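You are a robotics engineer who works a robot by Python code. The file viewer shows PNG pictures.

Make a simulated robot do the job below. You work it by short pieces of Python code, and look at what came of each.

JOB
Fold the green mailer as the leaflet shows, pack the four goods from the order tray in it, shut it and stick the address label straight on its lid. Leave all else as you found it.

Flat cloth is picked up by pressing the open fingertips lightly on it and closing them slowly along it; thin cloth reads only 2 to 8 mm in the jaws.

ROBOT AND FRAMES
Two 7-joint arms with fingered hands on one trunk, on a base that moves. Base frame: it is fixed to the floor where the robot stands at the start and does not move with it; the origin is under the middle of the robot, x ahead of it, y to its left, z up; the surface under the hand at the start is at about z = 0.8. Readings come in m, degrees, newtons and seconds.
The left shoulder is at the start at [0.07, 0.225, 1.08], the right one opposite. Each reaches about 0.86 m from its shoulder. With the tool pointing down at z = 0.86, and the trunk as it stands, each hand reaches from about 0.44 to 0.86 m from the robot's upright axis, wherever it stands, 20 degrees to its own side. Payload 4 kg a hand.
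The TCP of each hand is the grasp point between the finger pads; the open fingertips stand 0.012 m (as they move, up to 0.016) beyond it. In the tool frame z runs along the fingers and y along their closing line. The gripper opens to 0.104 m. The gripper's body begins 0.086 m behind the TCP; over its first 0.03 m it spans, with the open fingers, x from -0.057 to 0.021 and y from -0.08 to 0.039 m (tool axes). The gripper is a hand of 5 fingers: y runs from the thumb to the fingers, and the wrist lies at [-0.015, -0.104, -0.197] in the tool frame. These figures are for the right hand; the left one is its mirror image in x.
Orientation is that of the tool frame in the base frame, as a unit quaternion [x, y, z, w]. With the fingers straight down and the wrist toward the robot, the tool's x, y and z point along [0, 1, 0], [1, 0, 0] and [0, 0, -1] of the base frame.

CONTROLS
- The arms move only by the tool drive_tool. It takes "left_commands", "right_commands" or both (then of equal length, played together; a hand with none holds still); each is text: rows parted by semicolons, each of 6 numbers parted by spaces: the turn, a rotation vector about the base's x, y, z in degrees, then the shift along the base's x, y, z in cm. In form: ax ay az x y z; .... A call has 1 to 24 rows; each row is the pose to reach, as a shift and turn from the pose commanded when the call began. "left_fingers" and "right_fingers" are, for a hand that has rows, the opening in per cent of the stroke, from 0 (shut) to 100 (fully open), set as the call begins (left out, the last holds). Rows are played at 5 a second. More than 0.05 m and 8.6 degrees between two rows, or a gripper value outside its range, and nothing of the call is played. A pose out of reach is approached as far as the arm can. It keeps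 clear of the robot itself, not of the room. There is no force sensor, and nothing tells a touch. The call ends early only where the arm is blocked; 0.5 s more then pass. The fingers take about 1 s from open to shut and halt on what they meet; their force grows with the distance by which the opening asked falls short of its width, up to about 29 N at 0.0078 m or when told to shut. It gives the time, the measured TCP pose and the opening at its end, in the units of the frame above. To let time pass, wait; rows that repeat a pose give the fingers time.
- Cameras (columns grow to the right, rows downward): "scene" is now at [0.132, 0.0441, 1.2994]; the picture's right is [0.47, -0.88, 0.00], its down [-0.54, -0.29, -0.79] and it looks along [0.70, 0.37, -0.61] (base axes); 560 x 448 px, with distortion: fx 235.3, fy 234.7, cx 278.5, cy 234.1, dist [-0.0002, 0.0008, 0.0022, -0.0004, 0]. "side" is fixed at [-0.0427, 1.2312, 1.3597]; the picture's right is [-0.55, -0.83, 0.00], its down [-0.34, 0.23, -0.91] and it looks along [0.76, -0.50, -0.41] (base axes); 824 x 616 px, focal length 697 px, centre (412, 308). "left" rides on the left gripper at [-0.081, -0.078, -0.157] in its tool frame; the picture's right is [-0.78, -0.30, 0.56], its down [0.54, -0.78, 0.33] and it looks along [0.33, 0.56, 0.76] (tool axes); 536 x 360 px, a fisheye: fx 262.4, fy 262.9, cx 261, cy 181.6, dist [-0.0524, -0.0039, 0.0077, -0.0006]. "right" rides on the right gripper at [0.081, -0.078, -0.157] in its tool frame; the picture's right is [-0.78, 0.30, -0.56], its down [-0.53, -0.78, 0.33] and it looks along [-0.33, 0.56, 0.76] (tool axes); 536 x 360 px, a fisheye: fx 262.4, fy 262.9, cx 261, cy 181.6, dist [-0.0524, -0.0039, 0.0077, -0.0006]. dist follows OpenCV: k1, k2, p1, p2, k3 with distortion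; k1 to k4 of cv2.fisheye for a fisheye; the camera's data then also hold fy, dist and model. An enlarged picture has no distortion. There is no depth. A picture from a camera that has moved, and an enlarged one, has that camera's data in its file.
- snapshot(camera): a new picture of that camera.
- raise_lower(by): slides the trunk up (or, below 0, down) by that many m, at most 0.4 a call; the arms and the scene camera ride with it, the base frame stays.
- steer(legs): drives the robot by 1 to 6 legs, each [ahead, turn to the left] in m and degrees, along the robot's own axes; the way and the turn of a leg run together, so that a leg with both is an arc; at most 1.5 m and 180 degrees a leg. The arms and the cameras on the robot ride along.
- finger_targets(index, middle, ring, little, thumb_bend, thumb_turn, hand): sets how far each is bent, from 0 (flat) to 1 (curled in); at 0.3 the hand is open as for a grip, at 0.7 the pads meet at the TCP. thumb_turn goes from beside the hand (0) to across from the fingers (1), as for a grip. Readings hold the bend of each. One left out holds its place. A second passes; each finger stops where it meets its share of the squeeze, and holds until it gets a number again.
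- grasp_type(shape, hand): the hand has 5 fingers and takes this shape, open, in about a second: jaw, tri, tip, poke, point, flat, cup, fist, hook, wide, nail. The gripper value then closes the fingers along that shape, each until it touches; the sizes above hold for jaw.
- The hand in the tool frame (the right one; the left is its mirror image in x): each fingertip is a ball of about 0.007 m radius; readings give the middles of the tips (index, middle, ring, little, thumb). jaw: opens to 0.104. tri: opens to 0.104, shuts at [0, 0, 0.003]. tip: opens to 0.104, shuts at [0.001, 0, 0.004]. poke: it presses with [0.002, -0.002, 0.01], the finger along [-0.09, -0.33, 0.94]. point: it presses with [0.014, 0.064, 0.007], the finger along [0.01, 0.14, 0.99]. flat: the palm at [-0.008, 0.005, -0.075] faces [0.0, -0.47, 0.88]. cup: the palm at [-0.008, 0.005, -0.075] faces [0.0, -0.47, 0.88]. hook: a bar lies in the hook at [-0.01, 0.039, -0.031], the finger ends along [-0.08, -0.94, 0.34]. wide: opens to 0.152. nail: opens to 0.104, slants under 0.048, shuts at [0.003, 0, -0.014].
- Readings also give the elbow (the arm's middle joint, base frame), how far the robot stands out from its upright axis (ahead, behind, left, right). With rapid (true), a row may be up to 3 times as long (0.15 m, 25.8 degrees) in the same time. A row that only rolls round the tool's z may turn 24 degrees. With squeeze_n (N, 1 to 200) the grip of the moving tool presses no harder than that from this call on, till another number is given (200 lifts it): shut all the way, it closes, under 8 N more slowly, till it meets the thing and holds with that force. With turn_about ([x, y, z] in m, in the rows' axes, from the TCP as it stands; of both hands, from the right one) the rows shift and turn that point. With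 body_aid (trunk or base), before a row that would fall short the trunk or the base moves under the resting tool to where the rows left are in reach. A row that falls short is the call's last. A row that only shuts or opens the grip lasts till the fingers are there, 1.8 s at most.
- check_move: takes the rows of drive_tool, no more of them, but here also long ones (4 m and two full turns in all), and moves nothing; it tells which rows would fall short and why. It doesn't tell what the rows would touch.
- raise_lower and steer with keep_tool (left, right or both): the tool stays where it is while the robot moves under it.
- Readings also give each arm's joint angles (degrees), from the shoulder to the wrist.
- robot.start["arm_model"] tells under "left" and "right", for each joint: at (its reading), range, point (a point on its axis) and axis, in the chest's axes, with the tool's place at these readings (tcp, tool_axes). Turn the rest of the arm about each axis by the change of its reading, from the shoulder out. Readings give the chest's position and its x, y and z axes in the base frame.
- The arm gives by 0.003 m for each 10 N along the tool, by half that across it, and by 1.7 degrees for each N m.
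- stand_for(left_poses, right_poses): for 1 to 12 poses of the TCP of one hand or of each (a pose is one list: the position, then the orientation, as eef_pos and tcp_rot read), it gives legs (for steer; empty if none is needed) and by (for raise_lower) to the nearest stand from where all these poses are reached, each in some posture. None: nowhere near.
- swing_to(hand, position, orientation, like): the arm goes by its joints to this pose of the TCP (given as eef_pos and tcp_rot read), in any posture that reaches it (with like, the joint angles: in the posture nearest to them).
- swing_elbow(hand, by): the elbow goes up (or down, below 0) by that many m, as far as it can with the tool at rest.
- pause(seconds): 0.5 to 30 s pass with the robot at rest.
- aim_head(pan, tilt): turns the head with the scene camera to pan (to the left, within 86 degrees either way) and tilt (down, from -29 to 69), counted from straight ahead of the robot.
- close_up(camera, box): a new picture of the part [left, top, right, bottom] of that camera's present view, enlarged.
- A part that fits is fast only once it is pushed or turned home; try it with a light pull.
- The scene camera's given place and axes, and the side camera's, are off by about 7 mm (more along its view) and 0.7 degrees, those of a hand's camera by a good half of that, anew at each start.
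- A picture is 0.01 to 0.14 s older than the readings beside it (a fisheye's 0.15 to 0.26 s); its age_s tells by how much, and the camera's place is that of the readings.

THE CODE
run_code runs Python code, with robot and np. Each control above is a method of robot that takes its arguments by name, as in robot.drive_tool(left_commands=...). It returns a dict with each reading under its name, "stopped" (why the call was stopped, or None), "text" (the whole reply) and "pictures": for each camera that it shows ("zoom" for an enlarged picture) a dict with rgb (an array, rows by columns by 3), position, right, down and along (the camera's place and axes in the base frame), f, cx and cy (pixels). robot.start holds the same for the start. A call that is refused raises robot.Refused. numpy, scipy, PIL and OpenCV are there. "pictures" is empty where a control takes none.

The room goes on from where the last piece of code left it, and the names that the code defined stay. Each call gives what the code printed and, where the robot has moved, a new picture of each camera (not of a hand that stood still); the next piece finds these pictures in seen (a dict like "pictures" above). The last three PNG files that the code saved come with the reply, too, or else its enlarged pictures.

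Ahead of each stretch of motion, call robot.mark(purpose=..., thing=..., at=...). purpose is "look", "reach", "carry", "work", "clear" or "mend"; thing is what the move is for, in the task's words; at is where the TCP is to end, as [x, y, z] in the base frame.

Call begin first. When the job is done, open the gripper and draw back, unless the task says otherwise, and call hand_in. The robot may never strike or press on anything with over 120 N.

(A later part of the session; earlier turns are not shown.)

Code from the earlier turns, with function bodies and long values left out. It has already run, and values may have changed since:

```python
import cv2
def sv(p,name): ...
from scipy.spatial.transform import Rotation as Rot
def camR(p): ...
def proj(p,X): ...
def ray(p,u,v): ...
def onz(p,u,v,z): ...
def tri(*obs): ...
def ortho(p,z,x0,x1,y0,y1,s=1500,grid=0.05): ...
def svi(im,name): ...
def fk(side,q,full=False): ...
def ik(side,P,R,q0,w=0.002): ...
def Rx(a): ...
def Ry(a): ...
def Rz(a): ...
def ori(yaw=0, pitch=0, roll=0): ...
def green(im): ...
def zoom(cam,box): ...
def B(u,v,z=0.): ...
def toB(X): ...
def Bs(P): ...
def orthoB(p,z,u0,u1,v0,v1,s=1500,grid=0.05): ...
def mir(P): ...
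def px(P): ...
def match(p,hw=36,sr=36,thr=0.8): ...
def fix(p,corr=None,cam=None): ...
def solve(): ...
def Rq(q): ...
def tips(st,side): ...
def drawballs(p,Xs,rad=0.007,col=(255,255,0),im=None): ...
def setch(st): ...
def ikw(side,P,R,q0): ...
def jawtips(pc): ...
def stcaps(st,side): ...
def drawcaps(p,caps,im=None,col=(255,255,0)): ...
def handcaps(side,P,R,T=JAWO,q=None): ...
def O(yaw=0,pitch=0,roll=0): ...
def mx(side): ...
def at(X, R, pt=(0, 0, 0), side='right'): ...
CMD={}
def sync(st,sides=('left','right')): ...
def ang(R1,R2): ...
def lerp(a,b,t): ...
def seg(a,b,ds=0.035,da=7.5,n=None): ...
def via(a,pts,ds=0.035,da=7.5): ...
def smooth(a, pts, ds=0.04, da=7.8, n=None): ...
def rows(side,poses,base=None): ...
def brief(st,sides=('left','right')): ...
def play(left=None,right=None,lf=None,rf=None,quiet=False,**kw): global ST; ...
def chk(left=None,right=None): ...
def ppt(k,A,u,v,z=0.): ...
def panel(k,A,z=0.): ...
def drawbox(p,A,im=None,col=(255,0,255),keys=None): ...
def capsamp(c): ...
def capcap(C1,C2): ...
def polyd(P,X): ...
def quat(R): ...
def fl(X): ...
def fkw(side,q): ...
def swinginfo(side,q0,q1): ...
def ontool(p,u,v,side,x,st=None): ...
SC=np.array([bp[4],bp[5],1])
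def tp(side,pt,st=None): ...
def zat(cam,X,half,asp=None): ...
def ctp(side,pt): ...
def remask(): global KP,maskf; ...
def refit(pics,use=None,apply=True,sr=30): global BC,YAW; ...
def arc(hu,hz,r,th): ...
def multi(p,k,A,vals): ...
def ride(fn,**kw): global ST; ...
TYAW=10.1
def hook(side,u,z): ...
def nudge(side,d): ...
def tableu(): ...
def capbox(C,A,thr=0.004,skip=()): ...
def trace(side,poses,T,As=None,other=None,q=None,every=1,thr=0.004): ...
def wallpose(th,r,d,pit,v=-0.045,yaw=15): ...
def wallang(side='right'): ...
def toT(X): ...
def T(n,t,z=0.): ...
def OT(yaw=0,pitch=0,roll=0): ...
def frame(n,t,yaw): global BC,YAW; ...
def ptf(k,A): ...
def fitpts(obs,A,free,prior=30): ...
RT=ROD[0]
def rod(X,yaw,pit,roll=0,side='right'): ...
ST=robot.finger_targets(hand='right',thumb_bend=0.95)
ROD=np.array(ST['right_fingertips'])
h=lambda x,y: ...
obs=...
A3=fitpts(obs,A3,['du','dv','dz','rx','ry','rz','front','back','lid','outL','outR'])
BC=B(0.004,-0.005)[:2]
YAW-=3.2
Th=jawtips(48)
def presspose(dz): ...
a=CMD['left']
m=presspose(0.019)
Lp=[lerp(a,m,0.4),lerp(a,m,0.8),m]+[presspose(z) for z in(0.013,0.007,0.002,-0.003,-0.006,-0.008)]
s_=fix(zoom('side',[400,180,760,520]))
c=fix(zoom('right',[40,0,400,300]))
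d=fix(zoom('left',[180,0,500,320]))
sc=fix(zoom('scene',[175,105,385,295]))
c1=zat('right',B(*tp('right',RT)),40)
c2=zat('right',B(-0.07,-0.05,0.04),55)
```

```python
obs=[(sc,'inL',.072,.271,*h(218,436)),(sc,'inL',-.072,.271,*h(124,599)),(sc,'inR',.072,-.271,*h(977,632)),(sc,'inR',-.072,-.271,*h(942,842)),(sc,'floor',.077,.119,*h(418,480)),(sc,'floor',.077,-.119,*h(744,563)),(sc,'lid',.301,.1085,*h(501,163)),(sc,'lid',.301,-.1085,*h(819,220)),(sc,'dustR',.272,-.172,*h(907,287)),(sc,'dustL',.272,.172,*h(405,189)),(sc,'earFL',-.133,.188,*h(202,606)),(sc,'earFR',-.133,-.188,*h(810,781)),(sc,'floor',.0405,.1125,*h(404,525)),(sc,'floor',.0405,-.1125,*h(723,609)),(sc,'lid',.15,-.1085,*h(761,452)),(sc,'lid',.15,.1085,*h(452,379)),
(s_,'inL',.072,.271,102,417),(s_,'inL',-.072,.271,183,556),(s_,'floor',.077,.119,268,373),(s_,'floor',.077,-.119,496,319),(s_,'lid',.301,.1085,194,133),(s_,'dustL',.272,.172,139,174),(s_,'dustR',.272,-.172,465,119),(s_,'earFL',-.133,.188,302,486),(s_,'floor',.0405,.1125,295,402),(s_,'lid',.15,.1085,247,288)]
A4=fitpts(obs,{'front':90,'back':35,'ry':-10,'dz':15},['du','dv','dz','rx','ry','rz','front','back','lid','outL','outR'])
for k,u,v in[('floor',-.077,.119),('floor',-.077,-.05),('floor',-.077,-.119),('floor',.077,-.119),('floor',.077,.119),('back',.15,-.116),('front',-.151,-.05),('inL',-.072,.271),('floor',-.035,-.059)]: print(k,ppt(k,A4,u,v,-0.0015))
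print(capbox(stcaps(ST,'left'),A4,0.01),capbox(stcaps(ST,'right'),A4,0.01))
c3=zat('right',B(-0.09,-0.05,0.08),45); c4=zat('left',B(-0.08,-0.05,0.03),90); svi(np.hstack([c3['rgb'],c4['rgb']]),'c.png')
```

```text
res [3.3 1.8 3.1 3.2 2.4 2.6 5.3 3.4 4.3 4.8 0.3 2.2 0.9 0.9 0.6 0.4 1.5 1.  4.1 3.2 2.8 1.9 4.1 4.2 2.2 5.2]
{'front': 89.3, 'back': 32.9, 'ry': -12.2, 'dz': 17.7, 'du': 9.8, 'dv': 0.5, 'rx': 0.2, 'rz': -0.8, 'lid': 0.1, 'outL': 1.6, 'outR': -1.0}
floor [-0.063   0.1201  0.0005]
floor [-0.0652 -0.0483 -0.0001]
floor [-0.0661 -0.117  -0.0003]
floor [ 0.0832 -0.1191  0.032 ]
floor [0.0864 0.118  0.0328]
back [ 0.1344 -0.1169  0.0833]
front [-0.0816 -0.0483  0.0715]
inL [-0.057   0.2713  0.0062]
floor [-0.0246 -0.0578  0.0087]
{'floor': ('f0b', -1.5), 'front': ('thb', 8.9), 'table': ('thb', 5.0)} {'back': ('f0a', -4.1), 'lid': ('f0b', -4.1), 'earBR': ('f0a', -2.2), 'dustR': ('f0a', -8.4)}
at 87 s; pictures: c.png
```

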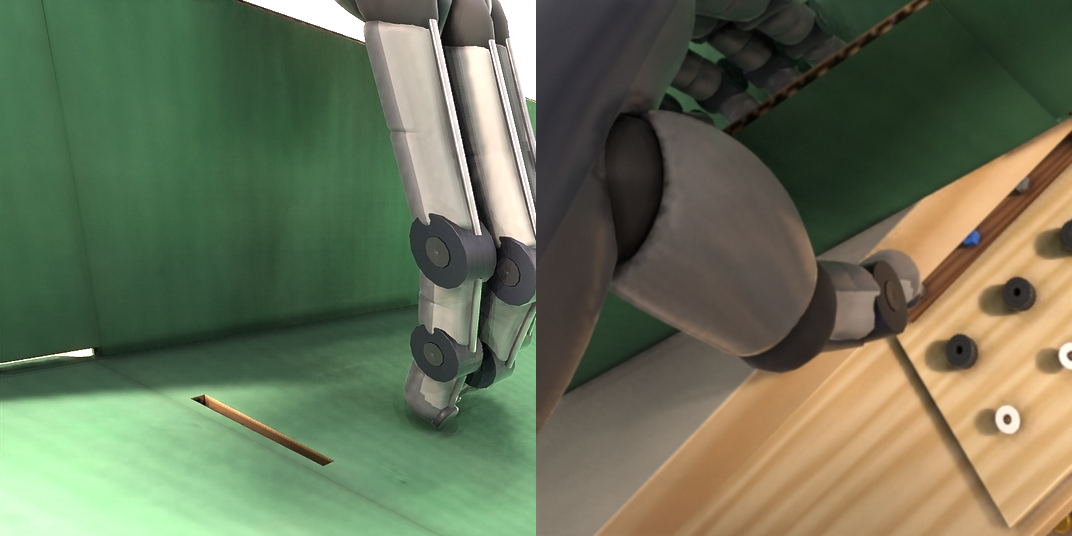

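```python
x=ctp('right',RT); print(x)
Fp=[rod((u,v,z),y,18) for u,v,z,y in[(0.137,-0.082,0.0615,89),(0.129,-0.085,0.061,89),(0.120,-0.088,0.062,89),(0.110,-0.09,0.064,89),(0.102,-0.09,0.066,89)]]
robot.mark(purpose='work',thing='back wall of the green mailer',at=fl(Fp[-1][0]))
play(right=Fp); brief(ST,['left']); print(toB(tips(ST,'left')),tp('right',RT),ST['right_fingertips'][0])
A5={'front':90,'back':85,'du':5}
s_=fix(zoom('side',[400,130,760,520])); svi(drawbox(s_,A5),'a.png')
c=fix(zoom('right',[40,0,400,300])); d=fix(zoom('left',[180,0,500,320])); svi(np.hstack([drawbox(c,A5),drawbox(d,A5)]),'b.png')
```

```text
[ 0.1438 -0.0811  0.062 ]
right B [ 0.112  -0.1742  0.0138] err mm [-0.9 -0.3  1.1] ang 0.4 w 0.051 q [ 42  36 -41  69 100 -62 -68] bend [0.0, 0.95, 0.95, 0.96, 0.98, 0.94]
left B [-0.0529 -0.056   0.0078] err mm [ 2.6 -4.   7.8] ang 1.7 w 0.0511 q [ 38  24 -73 113  -2 -71  63] bend [0.5, 0.5, 0.51, 0.51, 0.5, 1.0]
[[-0.0202 -0.0628  0.0119]
 [-0.0198 -0.0461  0.0117]
 [-0.0205 -0.0286  0.0163]
 [-0.0219 -0.0137  0.0284]
 [-0.0834 -0.0547 -0.0037]] [ 0.1018 -0.0901  0.067 ] [0.0082, 0.0977, -0.0264]
at 89 s; pictures: scene, right, left, side, a.png, b.png
```

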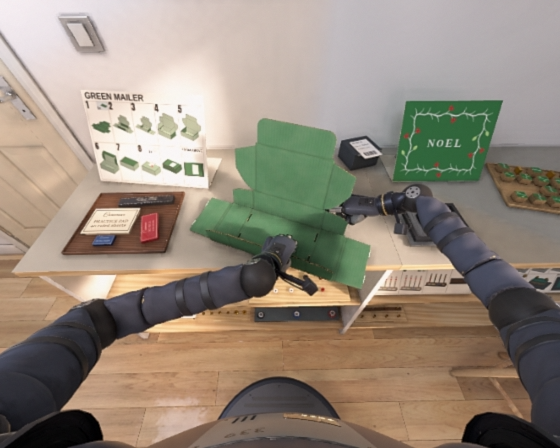

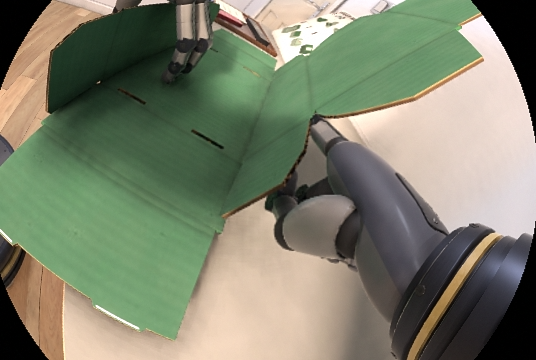

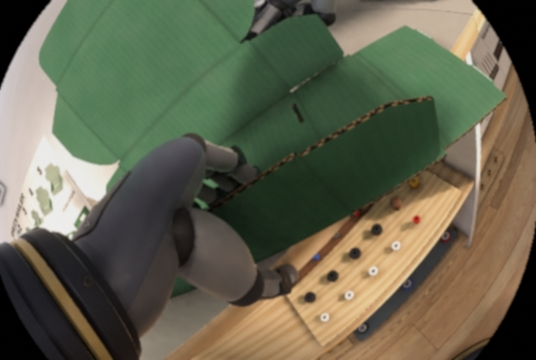

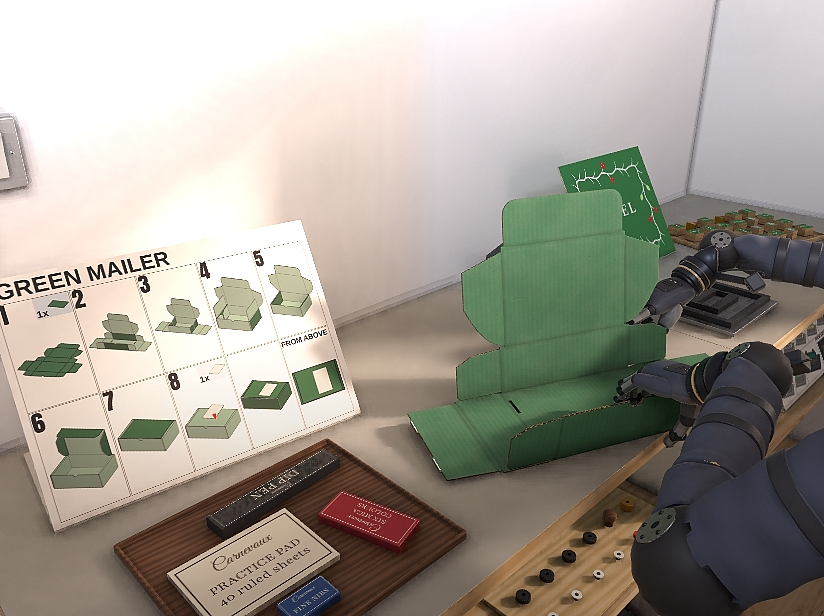

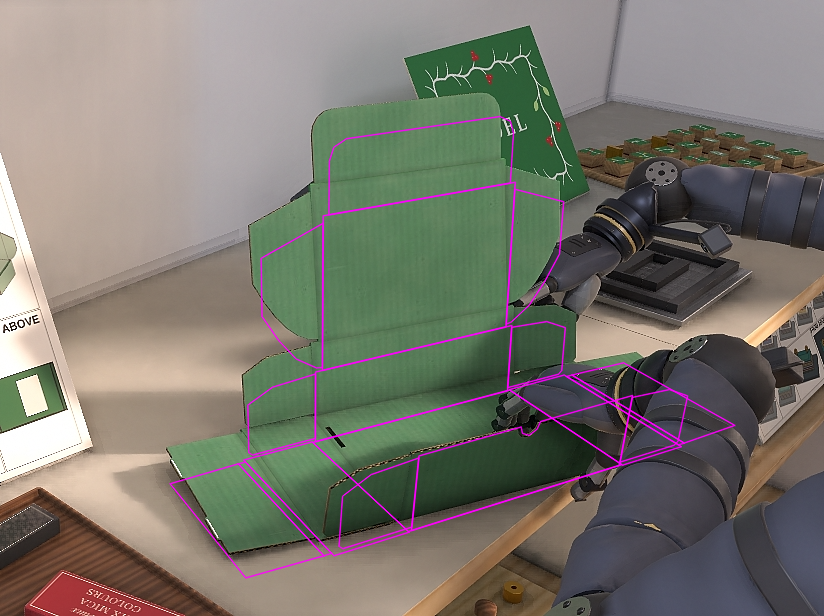

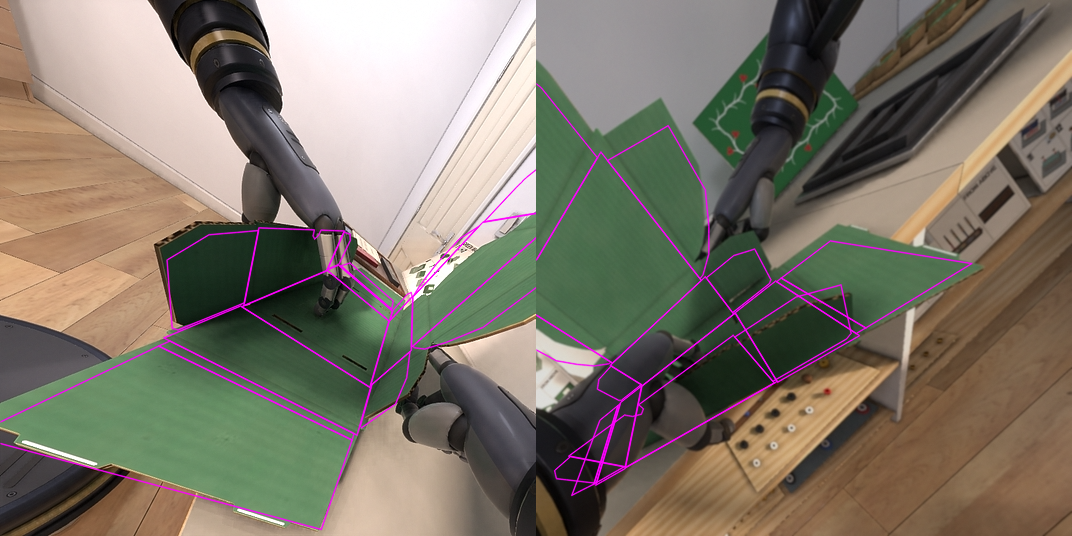

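```python
def rerr(side): return np.degrees(Rz(-YAW)@Rot.from_matrix(Rq(ST[side+'_tcp_rot'])@CMD[side][1].T).as_rotvec()).round(2)
print(rerr('left'),rerr('right'))
sc=fix(zoom('scene',[175,105,385,295])); svi(cv2.resize(sc['rgb'],None,fx=2,fy=2,interpolation=cv2.INTER_CUBIC),'a.png'); svi(s_['rgb'],'b.png')
```

```text
[-0.32 -1.61 -0.34] [-0.11  0.25 -0.31]
at 89 s; pictures: a.png, b.png
```

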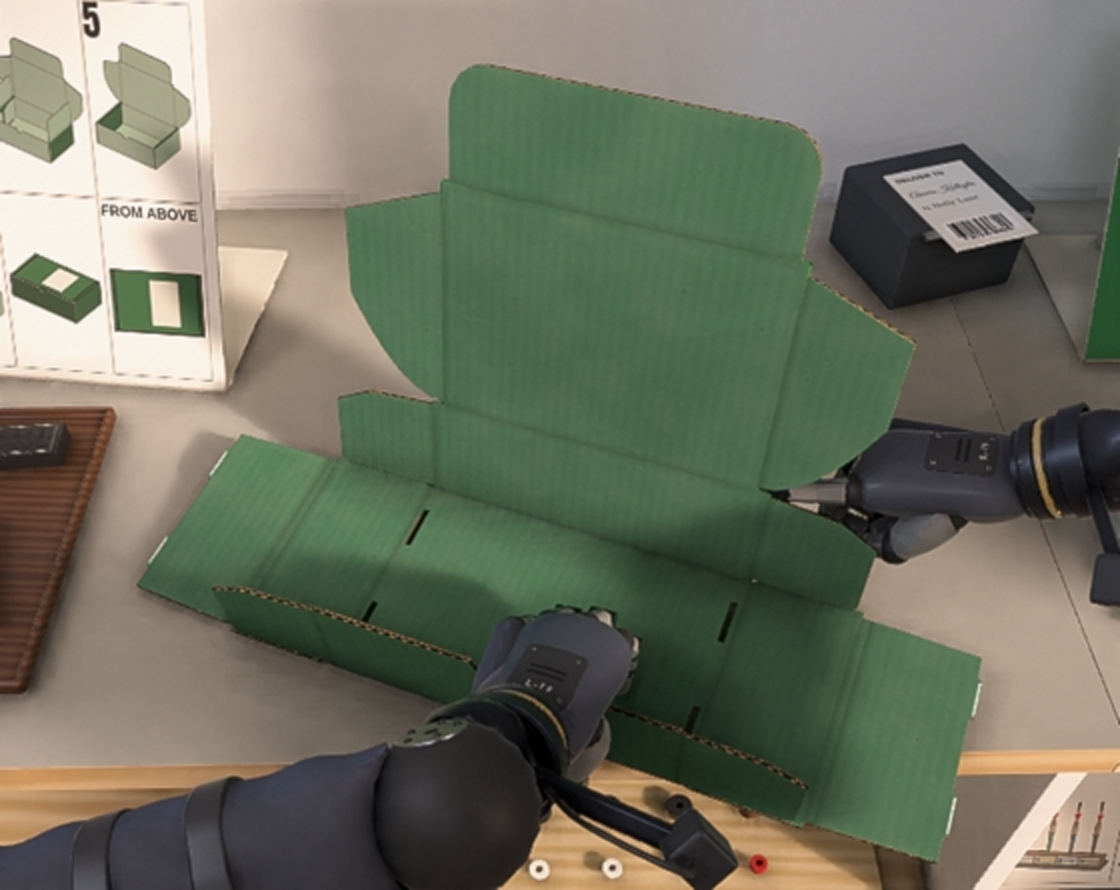

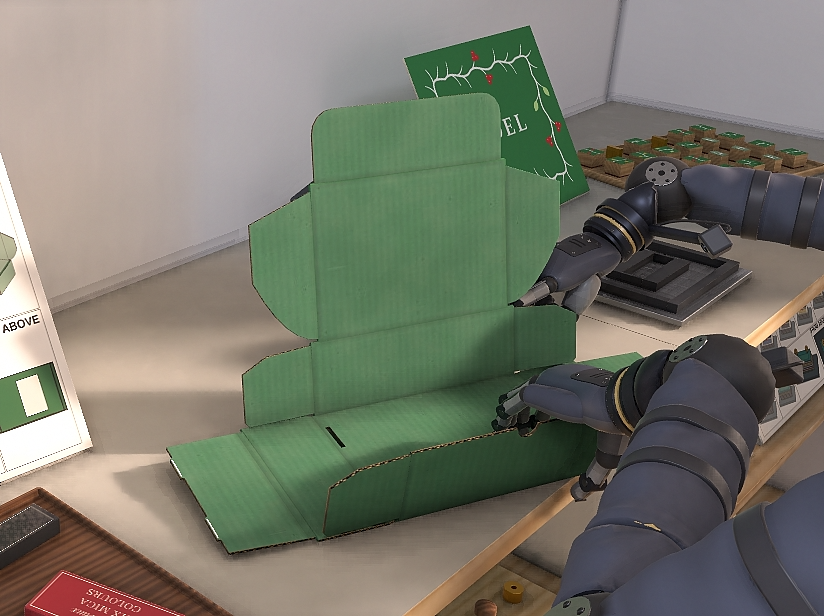

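```python
obs=[(sc,'inL',.072,.271,*h(240,435)),(sc,'inL',-.072,.271,*h(138,584)),(sc,'inR',.072,-.271,*h(979,658)),(sc,'inR',-.072,-.271,*h(934,863)),(sc,'floor',.077,.119,*h(433,484)),(sc,'floor',.077,-.119,*h(753,580)),(sc,'lid',.301,.1085,*h(441,181)),(sc,'lid',.301,-.1085,*h(811,263)),(sc,'dustR',.272,-.172,*h(915,346)),(sc,'dustL',.272,.172,*h(346,209)),(sc,'earFL',-.133,.188,*h(213,589)),(sc,'earFR',-.133,-.188,*h(807,787)),(sc,'floor',.0405,.1125,*h(417,527)),(sc,'floor',.0405,-.1125,*h(728,622)),(sc,'lid',.15,-.1085,*h(762,490)),(sc,'lid',.15,.1085,*h(441,403)),
(s_,'inL',.072,.271,166,450),(s_,'inL',-.072,.271,228,553),(s_,'floor',.077,.119,314,415),(s_,'floor',.077,-.119,516,371),(s_,'lid',.301,.1085,310,184),(s_,'dustL',.272,.172,249,226),(s_,'dustR',.272,-.172,559,181),(s_,'earFL',-.133,.188,329,489),(s_,'floor',.0405,.1125,335,437),(s_,'lid',.15,.1085,317,340)]
A5=fitpts(obs,{'front':90,'back':75,'ry':-5,'dz':7,'du':8},['du','dv','dz','rx','ry','rz','front','back','lid','outL','outR'])
def rebase(A):
    global BC,YAW
    x=ppt('floor',A,-0.077,0,0); BC=B(x[0],x[1])[:2]; YAW+=A.get('rz',0); BC=B(0.077*SC[0],0)[:2]
    print('centre n,t',toT(B(0,0))[:2],'yaw',round(YAW-TYAW,1))
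rebase(A5); print(toB(tips(ST,'left')),tp('right',RT))
CLh=stcaps(ST,'left'); CLh=[(n,a_-[0,0,.005],b_-[0,0,.005],r_) for n,a_,b_,r_ in CLh]
ths=[88,98,108,118,127,135,141]
Fp=[rod(ppt('back',{'back':t},0.077+r_,v,-0.011),y,p_) for t,r_,v,y,p_ in zip(ths,[.068,.069,.07,.07,.07,.07,.07],np.linspace(-.078,-.075,7),[95,96,96,96,95,94,93],[16,12,7,1,-5,-10,-14])]
trace('right',Fp,ROD,[{'front':90,'back':t-3,'lid':0} for t in ths],CLh,thr=0.008); print(capbox(CLh,{'front':90,'back':135},0.02))
```

```text
res [2.2 1.8 1.1 0.9 2.4 0.4 0.5 0.7 4.4 1.8 0.4 0.2 0.5 0.5 2.8 1.5 2.6 0.7 4.1 1.7 2.5 1.2 2.3 1.  1.  2.2]
{'front': 86.9, 'back': 73.9, 'ry': -6.5, 'dz': 9.5, 'du': 15.0, 'dv': -1.9, 'rx': -0.1, 'rz': -3.5, 'lid': -0.1, 'outL': 1.4, 'outR': -2.4}
centre n,t [ 0.0982 -0.0036] yaw -22.7
[[-0.0319 -0.063   0.0119]
 [-0.0325 -0.0463  0.0117]
 [-0.0343 -0.0288  0.0163]
 [-0.0366 -0.014   0.0284]
 [-0.0955 -0.0587 -0.0037]] [ 0.0915 -0.0827  0.067 ]
0 [ 44  35 -42  67  99 -64 -69]  (0.1, 'f0b', 'f0a') {'back': ('f0b', -3.5), 'lid': ('f0b', -3.2), 'earBR': ('thb', 4.0), 'dustR': ('f0a', -3.9)}
1 [ 45  37 -44  71  96 -65 -64]  (0.088, 'f0b', 'f0a') {'back': ('f0b', -3.6), 'lid': ('f0b', -2.7), 'earBR': ('thb', 2.9), 'dustR': ('f0a', 1.0)}
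2 [ 47  38 -47  77  91 -66 -57]  (0.076, 'f0b', 'f0a') {'back': ('f0b', -3.6), 'lid': ('f0b', -2.9), 'earBR': ('thb', 2.4), 'dustR': ('f0a', 5.9)}
3 [ 49  39 -50  81  86 -69 -49]  (0.064, 'f0b', 'f0a') {'back': ('f0b', -3.6), 'lid': ('f0b', -2.9), 'earBR': ('thb', 4.0)}
4 [ 51  39 -53  85  81 -72 -41]  (0.053, 'f0b', 'f0a') {'back': ('f0b', -3.6), 'lid': ('f0b', -2.9), 'earBR': ('thb', 6.8)}
5 [ 53  39 -55  88  77 -75 -35]  (0.044, 'f0b', 'f0a') {'back': ('f0b', -3.6), 'lid': ('f0b', -2.9)}
6 [ 55  38 -57  89  74 -78 -31]  (0.039, 'f0b', 'f0a') {'back': ('f0b', -3.6), 'lid': ('f0b', -2.9)}
{'floor': ('f1b', -1.3), 'front': ('palm', -3.0), 'table': ('f1b', 1.7)}
at 89 s; pictures: none, as the robot has not moved
```

```python
robot.mark(purpose='work',thing='back wall of the green mailer',at=fl(Fp[-1][0]))
P=via(CMD['right'],Fp[1:4],ds=0.008,da=4)
play(right=P); brief(ST,['left']); print(toB(tips(ST,'left')),tp('right',RT),ST['right_fingertips'][0],rerr('left'))
A5={'front':88,'back':112}
s_=fix(zoom('side',[400,130,780,520])); svi(drawbox(s_,A5),'a.png')
c=fix(zoom('right',[40,0,400,300])); d=fix(zoom('left',[180,0,500,320])); svi(np.hstack([drawbox(c,A5),drawbox(d,A5)]),'b.png')
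```

```text
right B [ 0.0743 -0.1708  0.039 ] err mm [-0.2 -0.7  1.2] ang 0.9 w 0.052 q [ 49  39 -50  82  86 -68 -49] bend [0.0, 0.95, 0.95, 0.96, 0.98, 0.94]
left B [-0.0672 -0.0557  0.0043] err mm [ 0.6 -1.3  4.3] ang 1.0 w 0.0503 q [ 38  24 -73 112  -2 -71  63] bend [0.5, 0.51, 0.51, 0.51, 0.5, 1.0]
[[-0.0342 -0.0604  0.0081]
 [-0.0368 -0.0431  0.0079]
 [-0.0366 -0.0263  0.0126]
 [-0.0388 -0.0115  0.0247]
 [-0.0979 -0.0563 -0.0069]] [ 0.0532 -0.0769  0.0663] [0.0136, 0.0993, -0.0275] [-0.08 -1.02 -0.14]
at 91 s; pictures: scene, right, left, side, a.png, b.png
```

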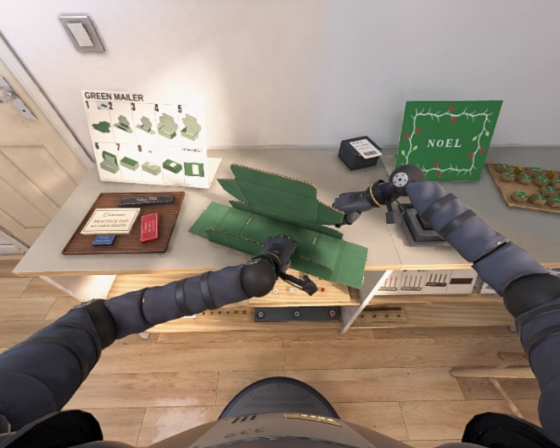

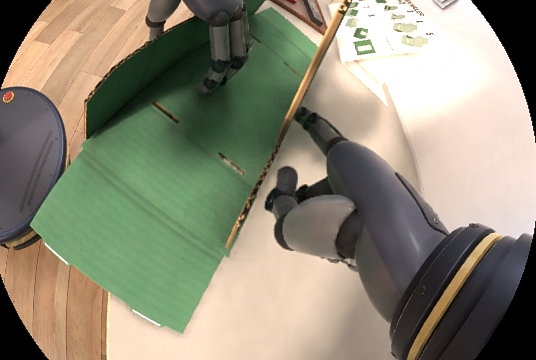

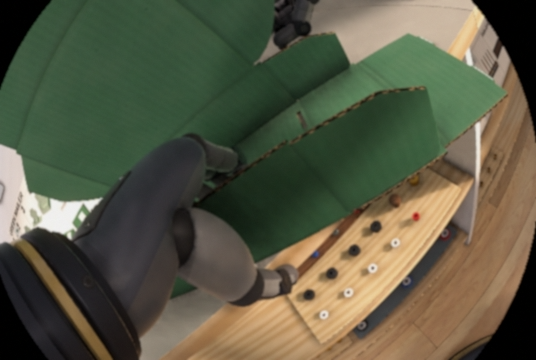

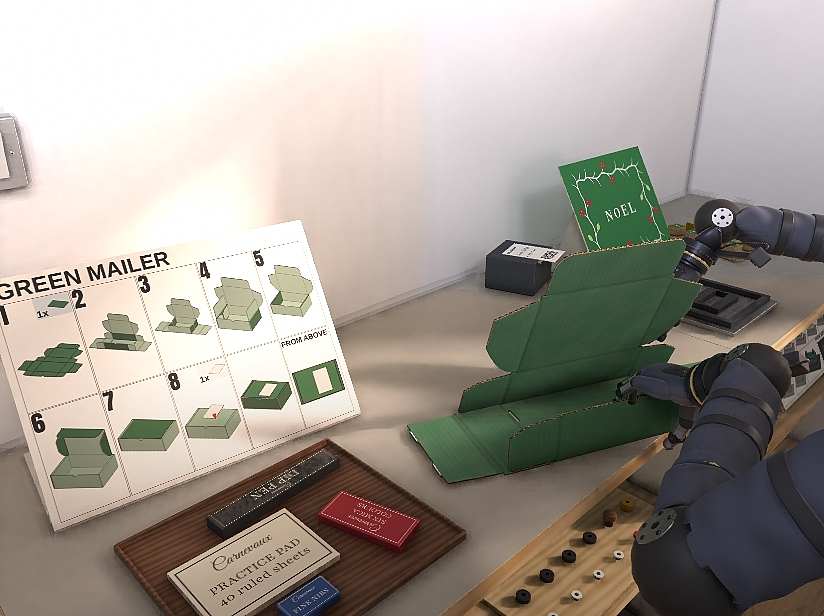

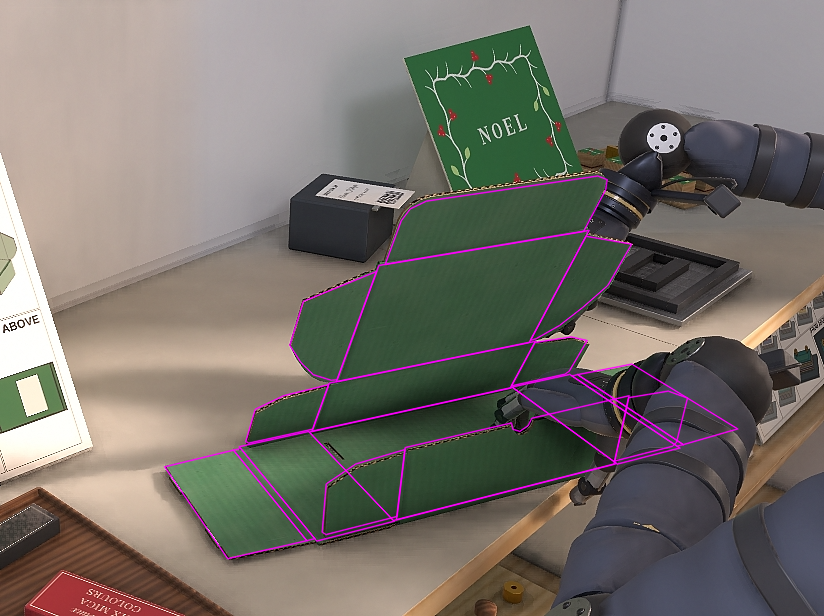

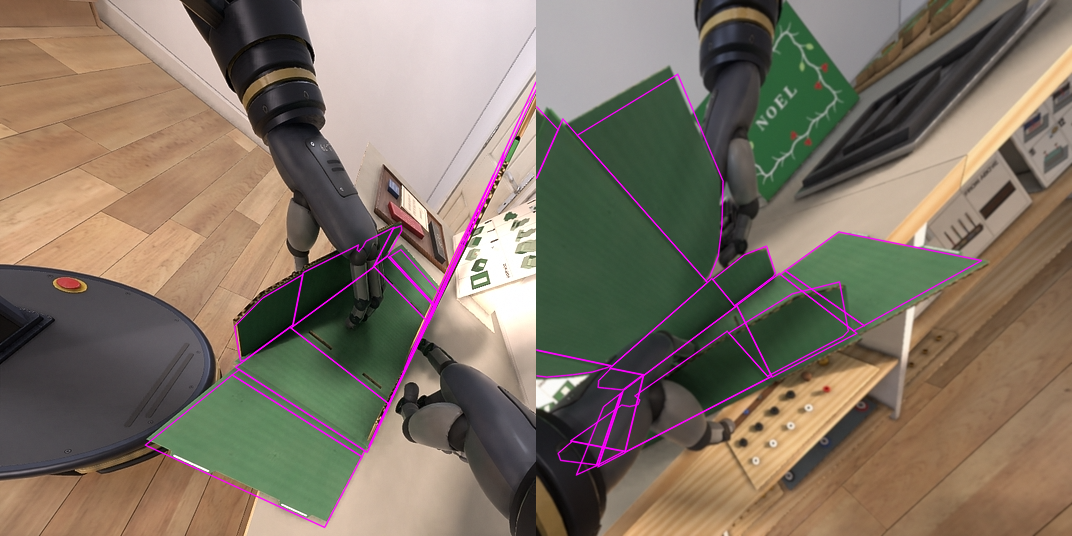

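```python
def bw(t,r_=0.07,v=-0.075,y=94,p_=None):
    p_=np.interp(t,[88,98,108,118,127,135,141,146],[16,12,7,1,-5,-10,-14,-16]) if p_ is None else p_
    return rod(ppt('back',{'back':t},0.077+r_,v,-0.011),y,p_)
P=[bw(t) for t in(124,130,135,139,142)]
play(right=P); brief(ST,['left']); print(tp('right',RT),ST['right_fingertips'][0])
s_=fix(zoom('side',[400,200,780,520])); svi(multi(s_,'lid',{'front':88},[0]) if False else drawbox(s_,{'front':86,'back':135}),'a.png')
c=fix(zoom('right',[40,0,400,300])); svi(np.hstack([drawbox(c,{'front':86,'back':135},keys=['back','earBR','lid','floor','front']),c['rgb']]),'b.png')
```

```text
right B [ 0.0469 -0.1724  0.0509] err mm [0.1 0.5 2.3] ang 1.3 w 0.0496 q [ 55  38 -57  88  74 -78 -31] bend [0.0, 0.95, 0.95, 0.96, 0.98, 0.94]
left B [-0.0676 -0.0554  0.0039] err mm [ 0.2 -1.1  3.9] ang 0.9 w 0.0509 q [ 37  24 -73 112  -2 -71  63] bend [0.5, 0.51, 0.51, 0.51, 0.5, 1.0]
[ 0.0295 -0.0739  0.052 ] [0.0128, 0.0959, -0.025]
at 92 s; pictures: scene, right, side, a.png, b.png
```

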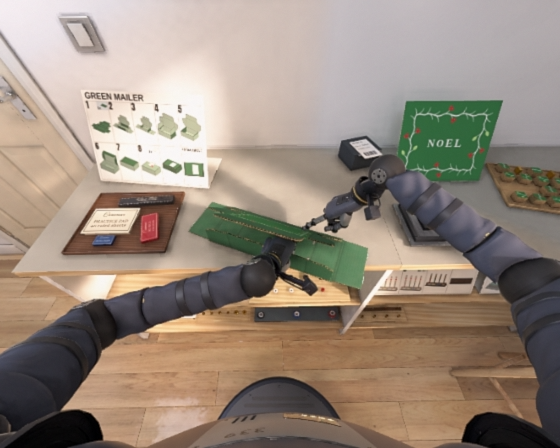

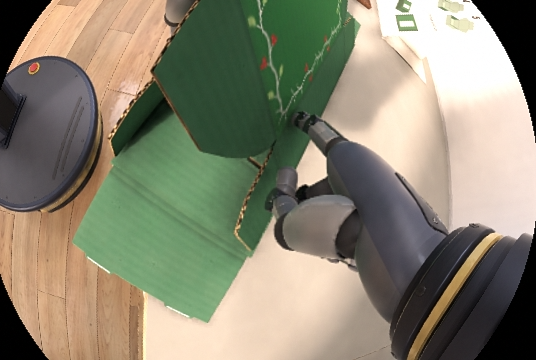

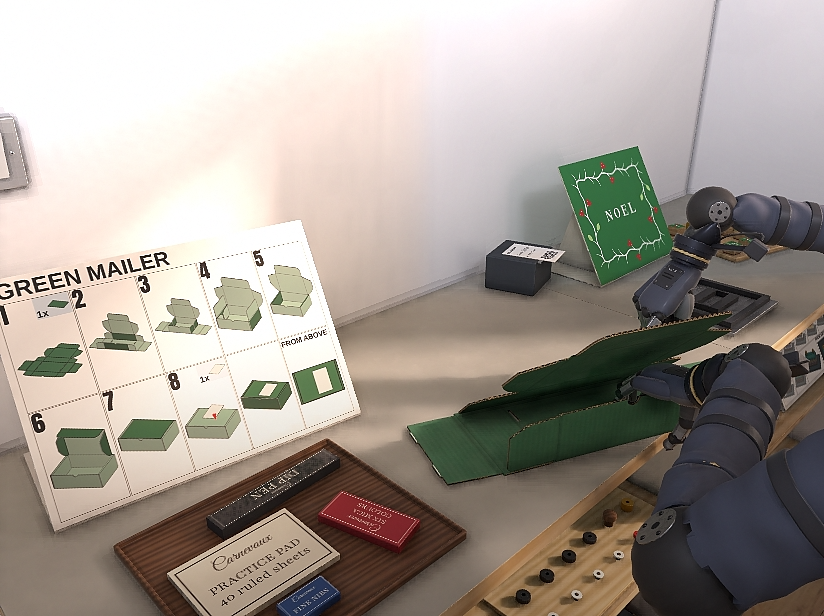

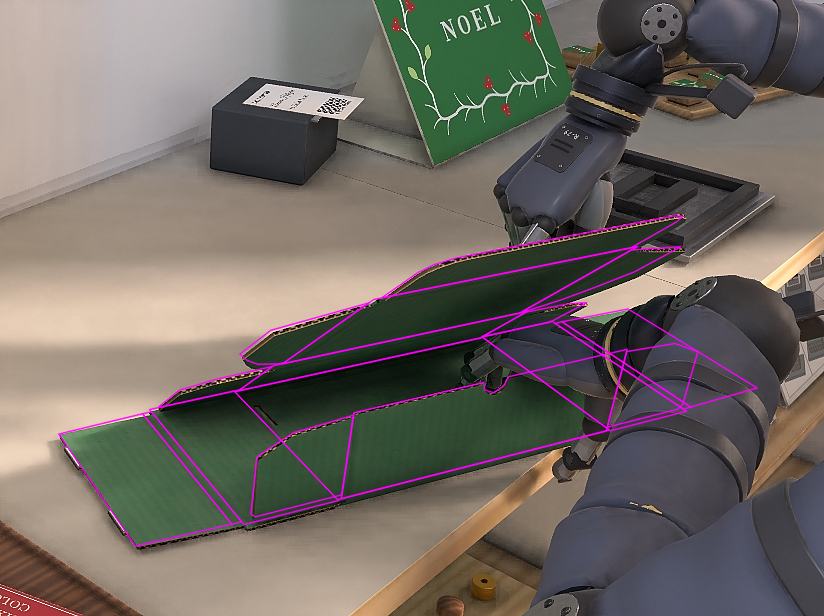

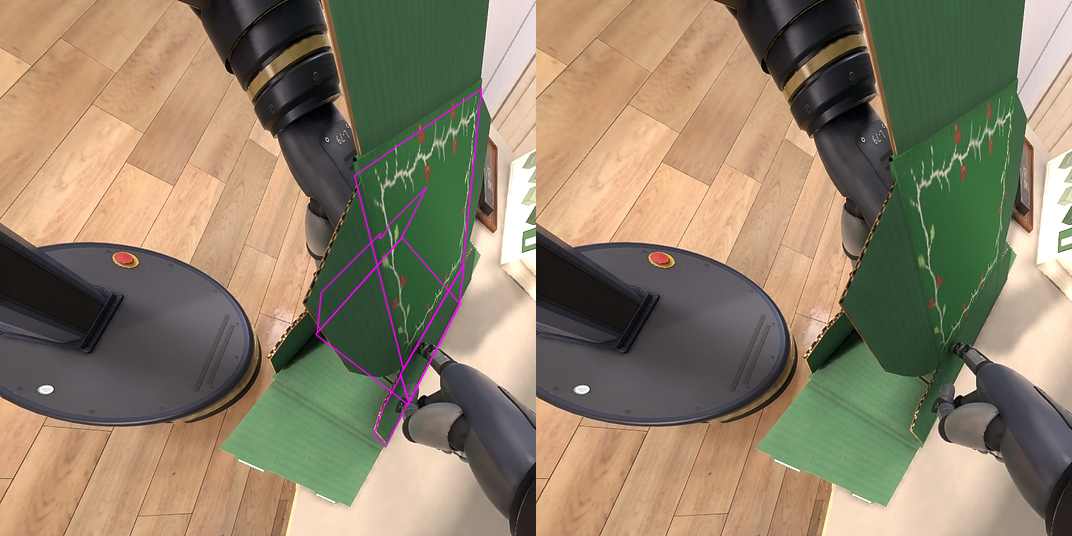

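```python
P=[bw(t) for t in(136,126,114,102,92)]+[bw(84,r_=0.066,v=-0.085,y=94,p_=14),bw(78,r_=0.064,v=-0.105,y=94,p_=14)]
robot.mark(purpose='clear',thing='back wall of the green mailer',at=fl(P[-1][0]))
play(right=via(CMD['right'],P,ds=0.03,da=7)); brief(ST,['left'])
A6={'front':86,'back':90}
s_=fix(zoom('side',[400,150,780,520])); svi(drawbox(s_,A6),'a.png')
c=fix(zoom('right',[40,0,400,300])); d=fix(zoom('left',[180,0,500,320])); svi(np.hstack([drawbox(c,A6),drawbox(d,A6)]),'b.png')
```

```text
right B [ 0.1177 -0.191   0.0119] err mm [ 0.4 -0.2  0.6] ang 0.3 w 0.0528 q [ 45  38 -42  66 100 -66 -70] bend [0.0, 0.95, 0.95, 0.96, 0.98, 0.94]
left B [-0.0658 -0.0568  0.003 ] err mm [ 2.  -2.5  3. ] ang 0.9 w 0.0516 q [ 38  24 -73 113  -2 -72  62] bend [0.5, 0.5, 0.51, 0.51, 0.5, 1.0]
at 95 s; pictures: scene, right, side, a.png, b.png
```

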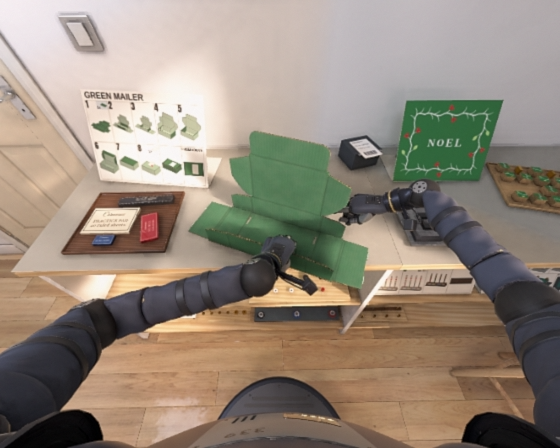

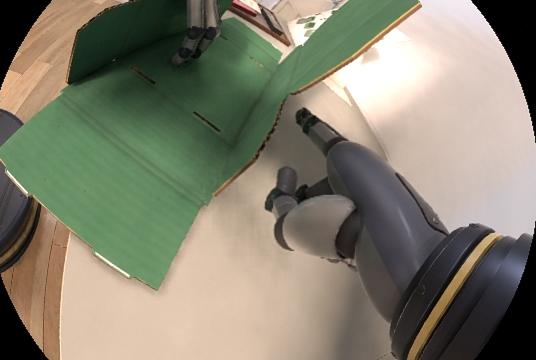

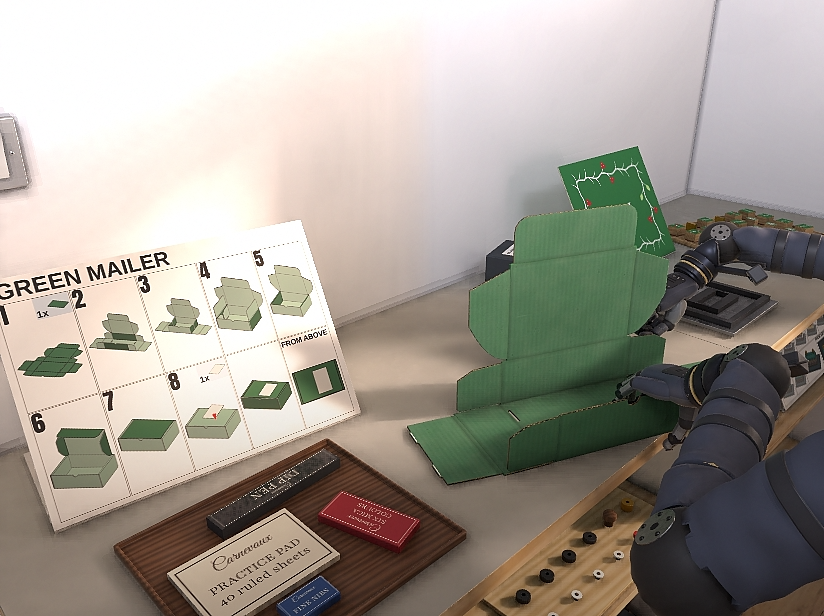

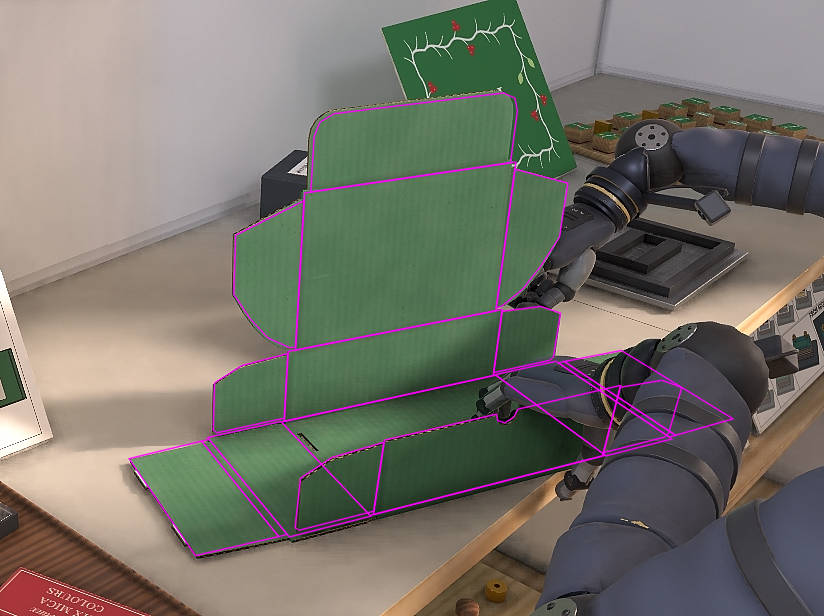

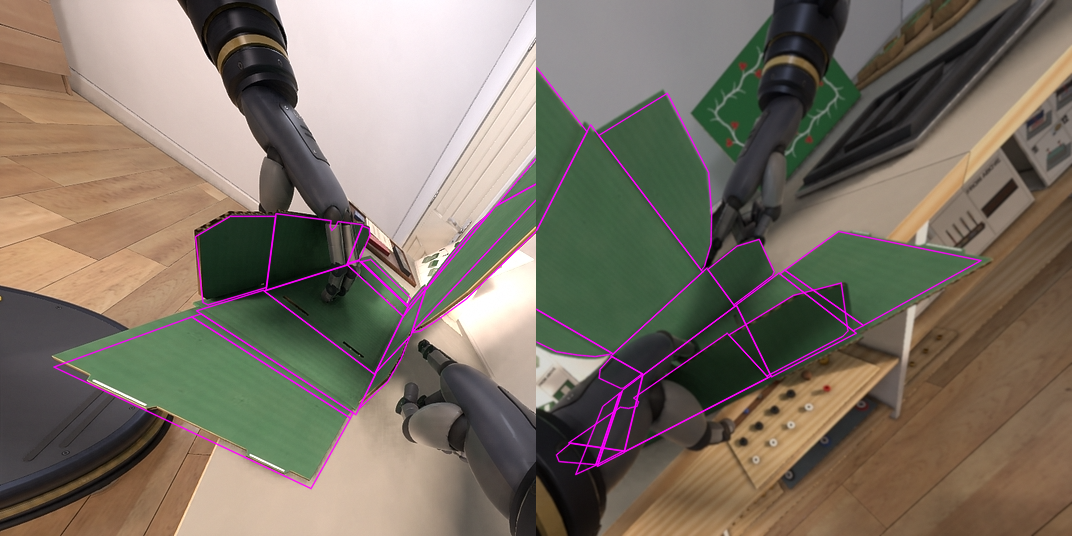

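```python
A={'front':86,'back':89.5}
hold=at(B(-0.003,0.058,0.003),O(-72,0),side='left'); a=CMD['left']
Lp=smooth(a,[(a[0]+[0,0,0.05],a[1]),(B(-0.062,-0.04,0.105),O(-10,10)),(B(-0.02,0.045,0.11),O(-60,2)),(hold[0]+[0,0,0.06],hold[1]),(hold[0]+[0,0,0.014],hold[1])],ds=0.035)+[(hold[0]+[0,0,z],hold[1]) for z in(0.008,0.003,0)]
qL=trace('left',Lp,jawtips(85),A,every=2); CL=handcaps('left',*hold,jawtips(85),qL)
def ear(k,t,yaw,pit=6,d=0.053,z=0.040,off=0.0095):
    s=1 if k[-1]=='L' else -1; fb=1 if k[3]=='B' else -1
    X=ppt(k,{'front':90,'back':90,k:t},fb*(0.077+z+0.0015),s*(0.116+d),-0.0015-off)
    return rod(X,yaw,pit,side='left' if s==1 else 'right')
tb=[-8,8,24,40,56,72,88,102,115,126,134]; yb=np.interp(tb,[-8,40,90,134],[100,95,72,55])
Eb=[ear('earBR',t,y) for t,y in zip(tb,yb)]
q=trace('right',Eb,ROD,[{**A,'earBR':max(t,0)} for t in tb],CL,thr=0.008)
tf=tb; yf=np.interp(tf,[-8,60,134],[82,86,102])
Ef=[ear('earFR',t,y) for t,y in zip(tf,yf)]
q=trace('right',Ef,ROD,[{**A,'front':90,'earBR':86,'earFR':max(t,0)} for t in tf],CL,q,thr=0.008)
```

```text
0 [ 40  24 -72 116   3 -76  60]   {}
2 [ 49  28 -67 119  23 -74  48]   {}
4 [ 55  33 -65 114  43 -64  28]   {}
6 [ 59  35 -64 104  64 -59   2]   {}
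8 [ 61  33 -62  92  82 -64 -25]   {}
10 [ 63  27 -62  77  91 -72 -50]   {}
12 [ 59  23 -63  65  92 -71 -63]   {'floor': ('f1b', 2.4)}
14 [ 59  22 -64  64  91 -70 -64]   {'floor': ('f1b', -8.0), 'outL': ('thb', 2.0), 'table': ('f1b', -5.5)}
15 [ 58  22 -64  64  91 -70 -65]   {'floor': ('thb', -9.0), 'outL': ('thb', 1.9), 'table': ('f1b', -8.0)}
0 [ 47  42 -44  64  98 -74 -76]  (0.17, 'f0b', 'f1a') {'earBR': ('f0b', 6.9)}
1 [ 44  45 -44  71  98 -71 -71]  (0.168, 'f0b', 'f1a') {'earBR': ('f0b', -0.4)}
2 [ 40  48 -43  77  98 -68 -67]  (0.163, 'f0b', 'f1a') {'earBR': ('f0b', -0.3)}
3 [ 38  50 -43  83  97 -65 -62]  (0.155, 'f0b', 'f1a') {'earBR': ('f0b', -0.3)}
4 [ 33  53 -43  93  91 -57 -49]  (0.143, 'f0b', 'f0a') {'earBR': ('f0b', -0.2)}
5 [ 30  55 -43 101  82 -51 -34]  (0.13, 'f0b', 'f0a') {'earBR': ('f0b', -0.1)}
6 [ 26  54 -42 108  69 -48 -17]  (0.115, 'f0b', 'f0a') {'earBR': ('f0b', -0.0)}
7 [ 24  52 -41 112  58 -50  -5]  (0.102, 'f0b', 'f0a') {'earBR': ('f0b', 0.1)}
8 [ 22  49 -41 114  48 -53   4]  (0.091, 'f0b', 'f0a') {'earBR': ('f0b', 0.2)}
9 [ 22  45 -40 115  41 -56  11]  (0.082, 'f0b', 'f0a') {'earBR': ('f0b', 0.2)}
10 [ 21  43 -40 116  36 -58  15]  (0.076, 'f0b', 'f0a') {'earBR': ('f0b', 0.2)}
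0 [ 11  68 -39 124  71 -41 -22]  (0.18, 'f0b', 'f0a') {'earFR': ('f0b', 7.3)}
1 [ 13  67 -38 121  76 -42 -27]  (0.175, 'f0b', 'f0a') {'earFR': ('f0b', 0.0)}
2 [ 15  65 -38 118  79 -45 -31]  (0.168, 'f0b', 'f0a') {'earFR': ('f0b', 0.0)}
3 [ 18  62 -39 114  81 -47 -34]  (0.158, 'f0b', 'f0a') {'earFR': ('f0b', 0.0)}
4 [ 21  60 -39 111  82 -50 -36]  (0.146, 'f0b', 'f0a') {'earFR': ('f0b', -0.0)}
5 [ 25  56 -40 107  84 -54 -40]  (0.132, 'f0b', 'f0a') {'earFR': ('f0b', -0.0)}
6 [ 28  52 -42 103  85 -57 -44]  (0.117, 'f0b', 'f0a') {'earFR': ('f0b', 0.0)}
7 [ 31  49 -43  99  86 -60 -47]  (0.104, 'f0b', 'f0a') {'earFR': ('f0b', 0.0)}
8 [ 34  46 -44  97  86 -62 -50]  (0.093, 'f0b', 'f0a') {'earFR': ('f0b', -0.0)}
9 [ 35  44 -45  95  87 -64 -51]  (0.085, 'f0b', 'f0a') {'earFR': ('f0b', 0.0)}
10 [ 36  43 -45  94  87 -65 -53]  (0.08, 'f0b', 'f0a') {'earFR': ('f0b', 0.0)}
at 95 s; pictures: none, as the robot has not moved
```

```python
robot.mark(purpose='reach',thing='floor of the green mailer (hold it down)',at=fl(hold[0]))
Rp=seg(CMD['right'],ear('earBR',-12,100),n=6)
play(Lp[:3],Rp[:3],quiet=True); play(Lp[3:],Rp[3:],lf=58); print(toB(tips(ST,'left')),rerr('left'))
s_=fix(zoom('side',[400,150,780,520])); svi(drawbox(s_,A),'a.png')
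sc=fix(zoom('scene',[175,115,385,300])); svi(cv2.resize(drawbox(sc,A),None,fx=1.6,fy=1.6,interpolation=cv2.INTER_CUBIC),'b.png')
c=fix(zoom('right',[40,0,400,300])); d=fix(zoom('left',[180,0,500,320])); svi(np.hstack([drawbox(c,A),drawbox(d,A)]),'c.png')
```

```text
left B [-0.0014  0.056   0.0105] err mm [ 1.6 -2.   7.5] ang 0.8 w 0.0867 q [ 61  23 -68  63  96 -68 -65] bend [0.36, 0.37, 0.36, 0.36, 0.37, 0.98]
right B [ 0.1239 -0.2548  0.0055] err mm [-1.1 -0.2  0.5] ang 0.2 w 0.0528 q [ 48  41 -44  62  98 -75 -76] bend [0.0, 0.95, 0.95, 0.96, 0.98, 0.94]
[[ 0.0085  0.0051  0.0073]
 [ 0.0245  0.0125  0.0081]
 [ 0.0407  0.0161  0.0107]
 [ 0.055   0.0197  0.0267]
 [-0.0176  0.1056  0.007 ]] [-0.74 -0.32 -0.13]
at 99 s; pictures: scene, right, left, side, a.png, b.png, c.png
```

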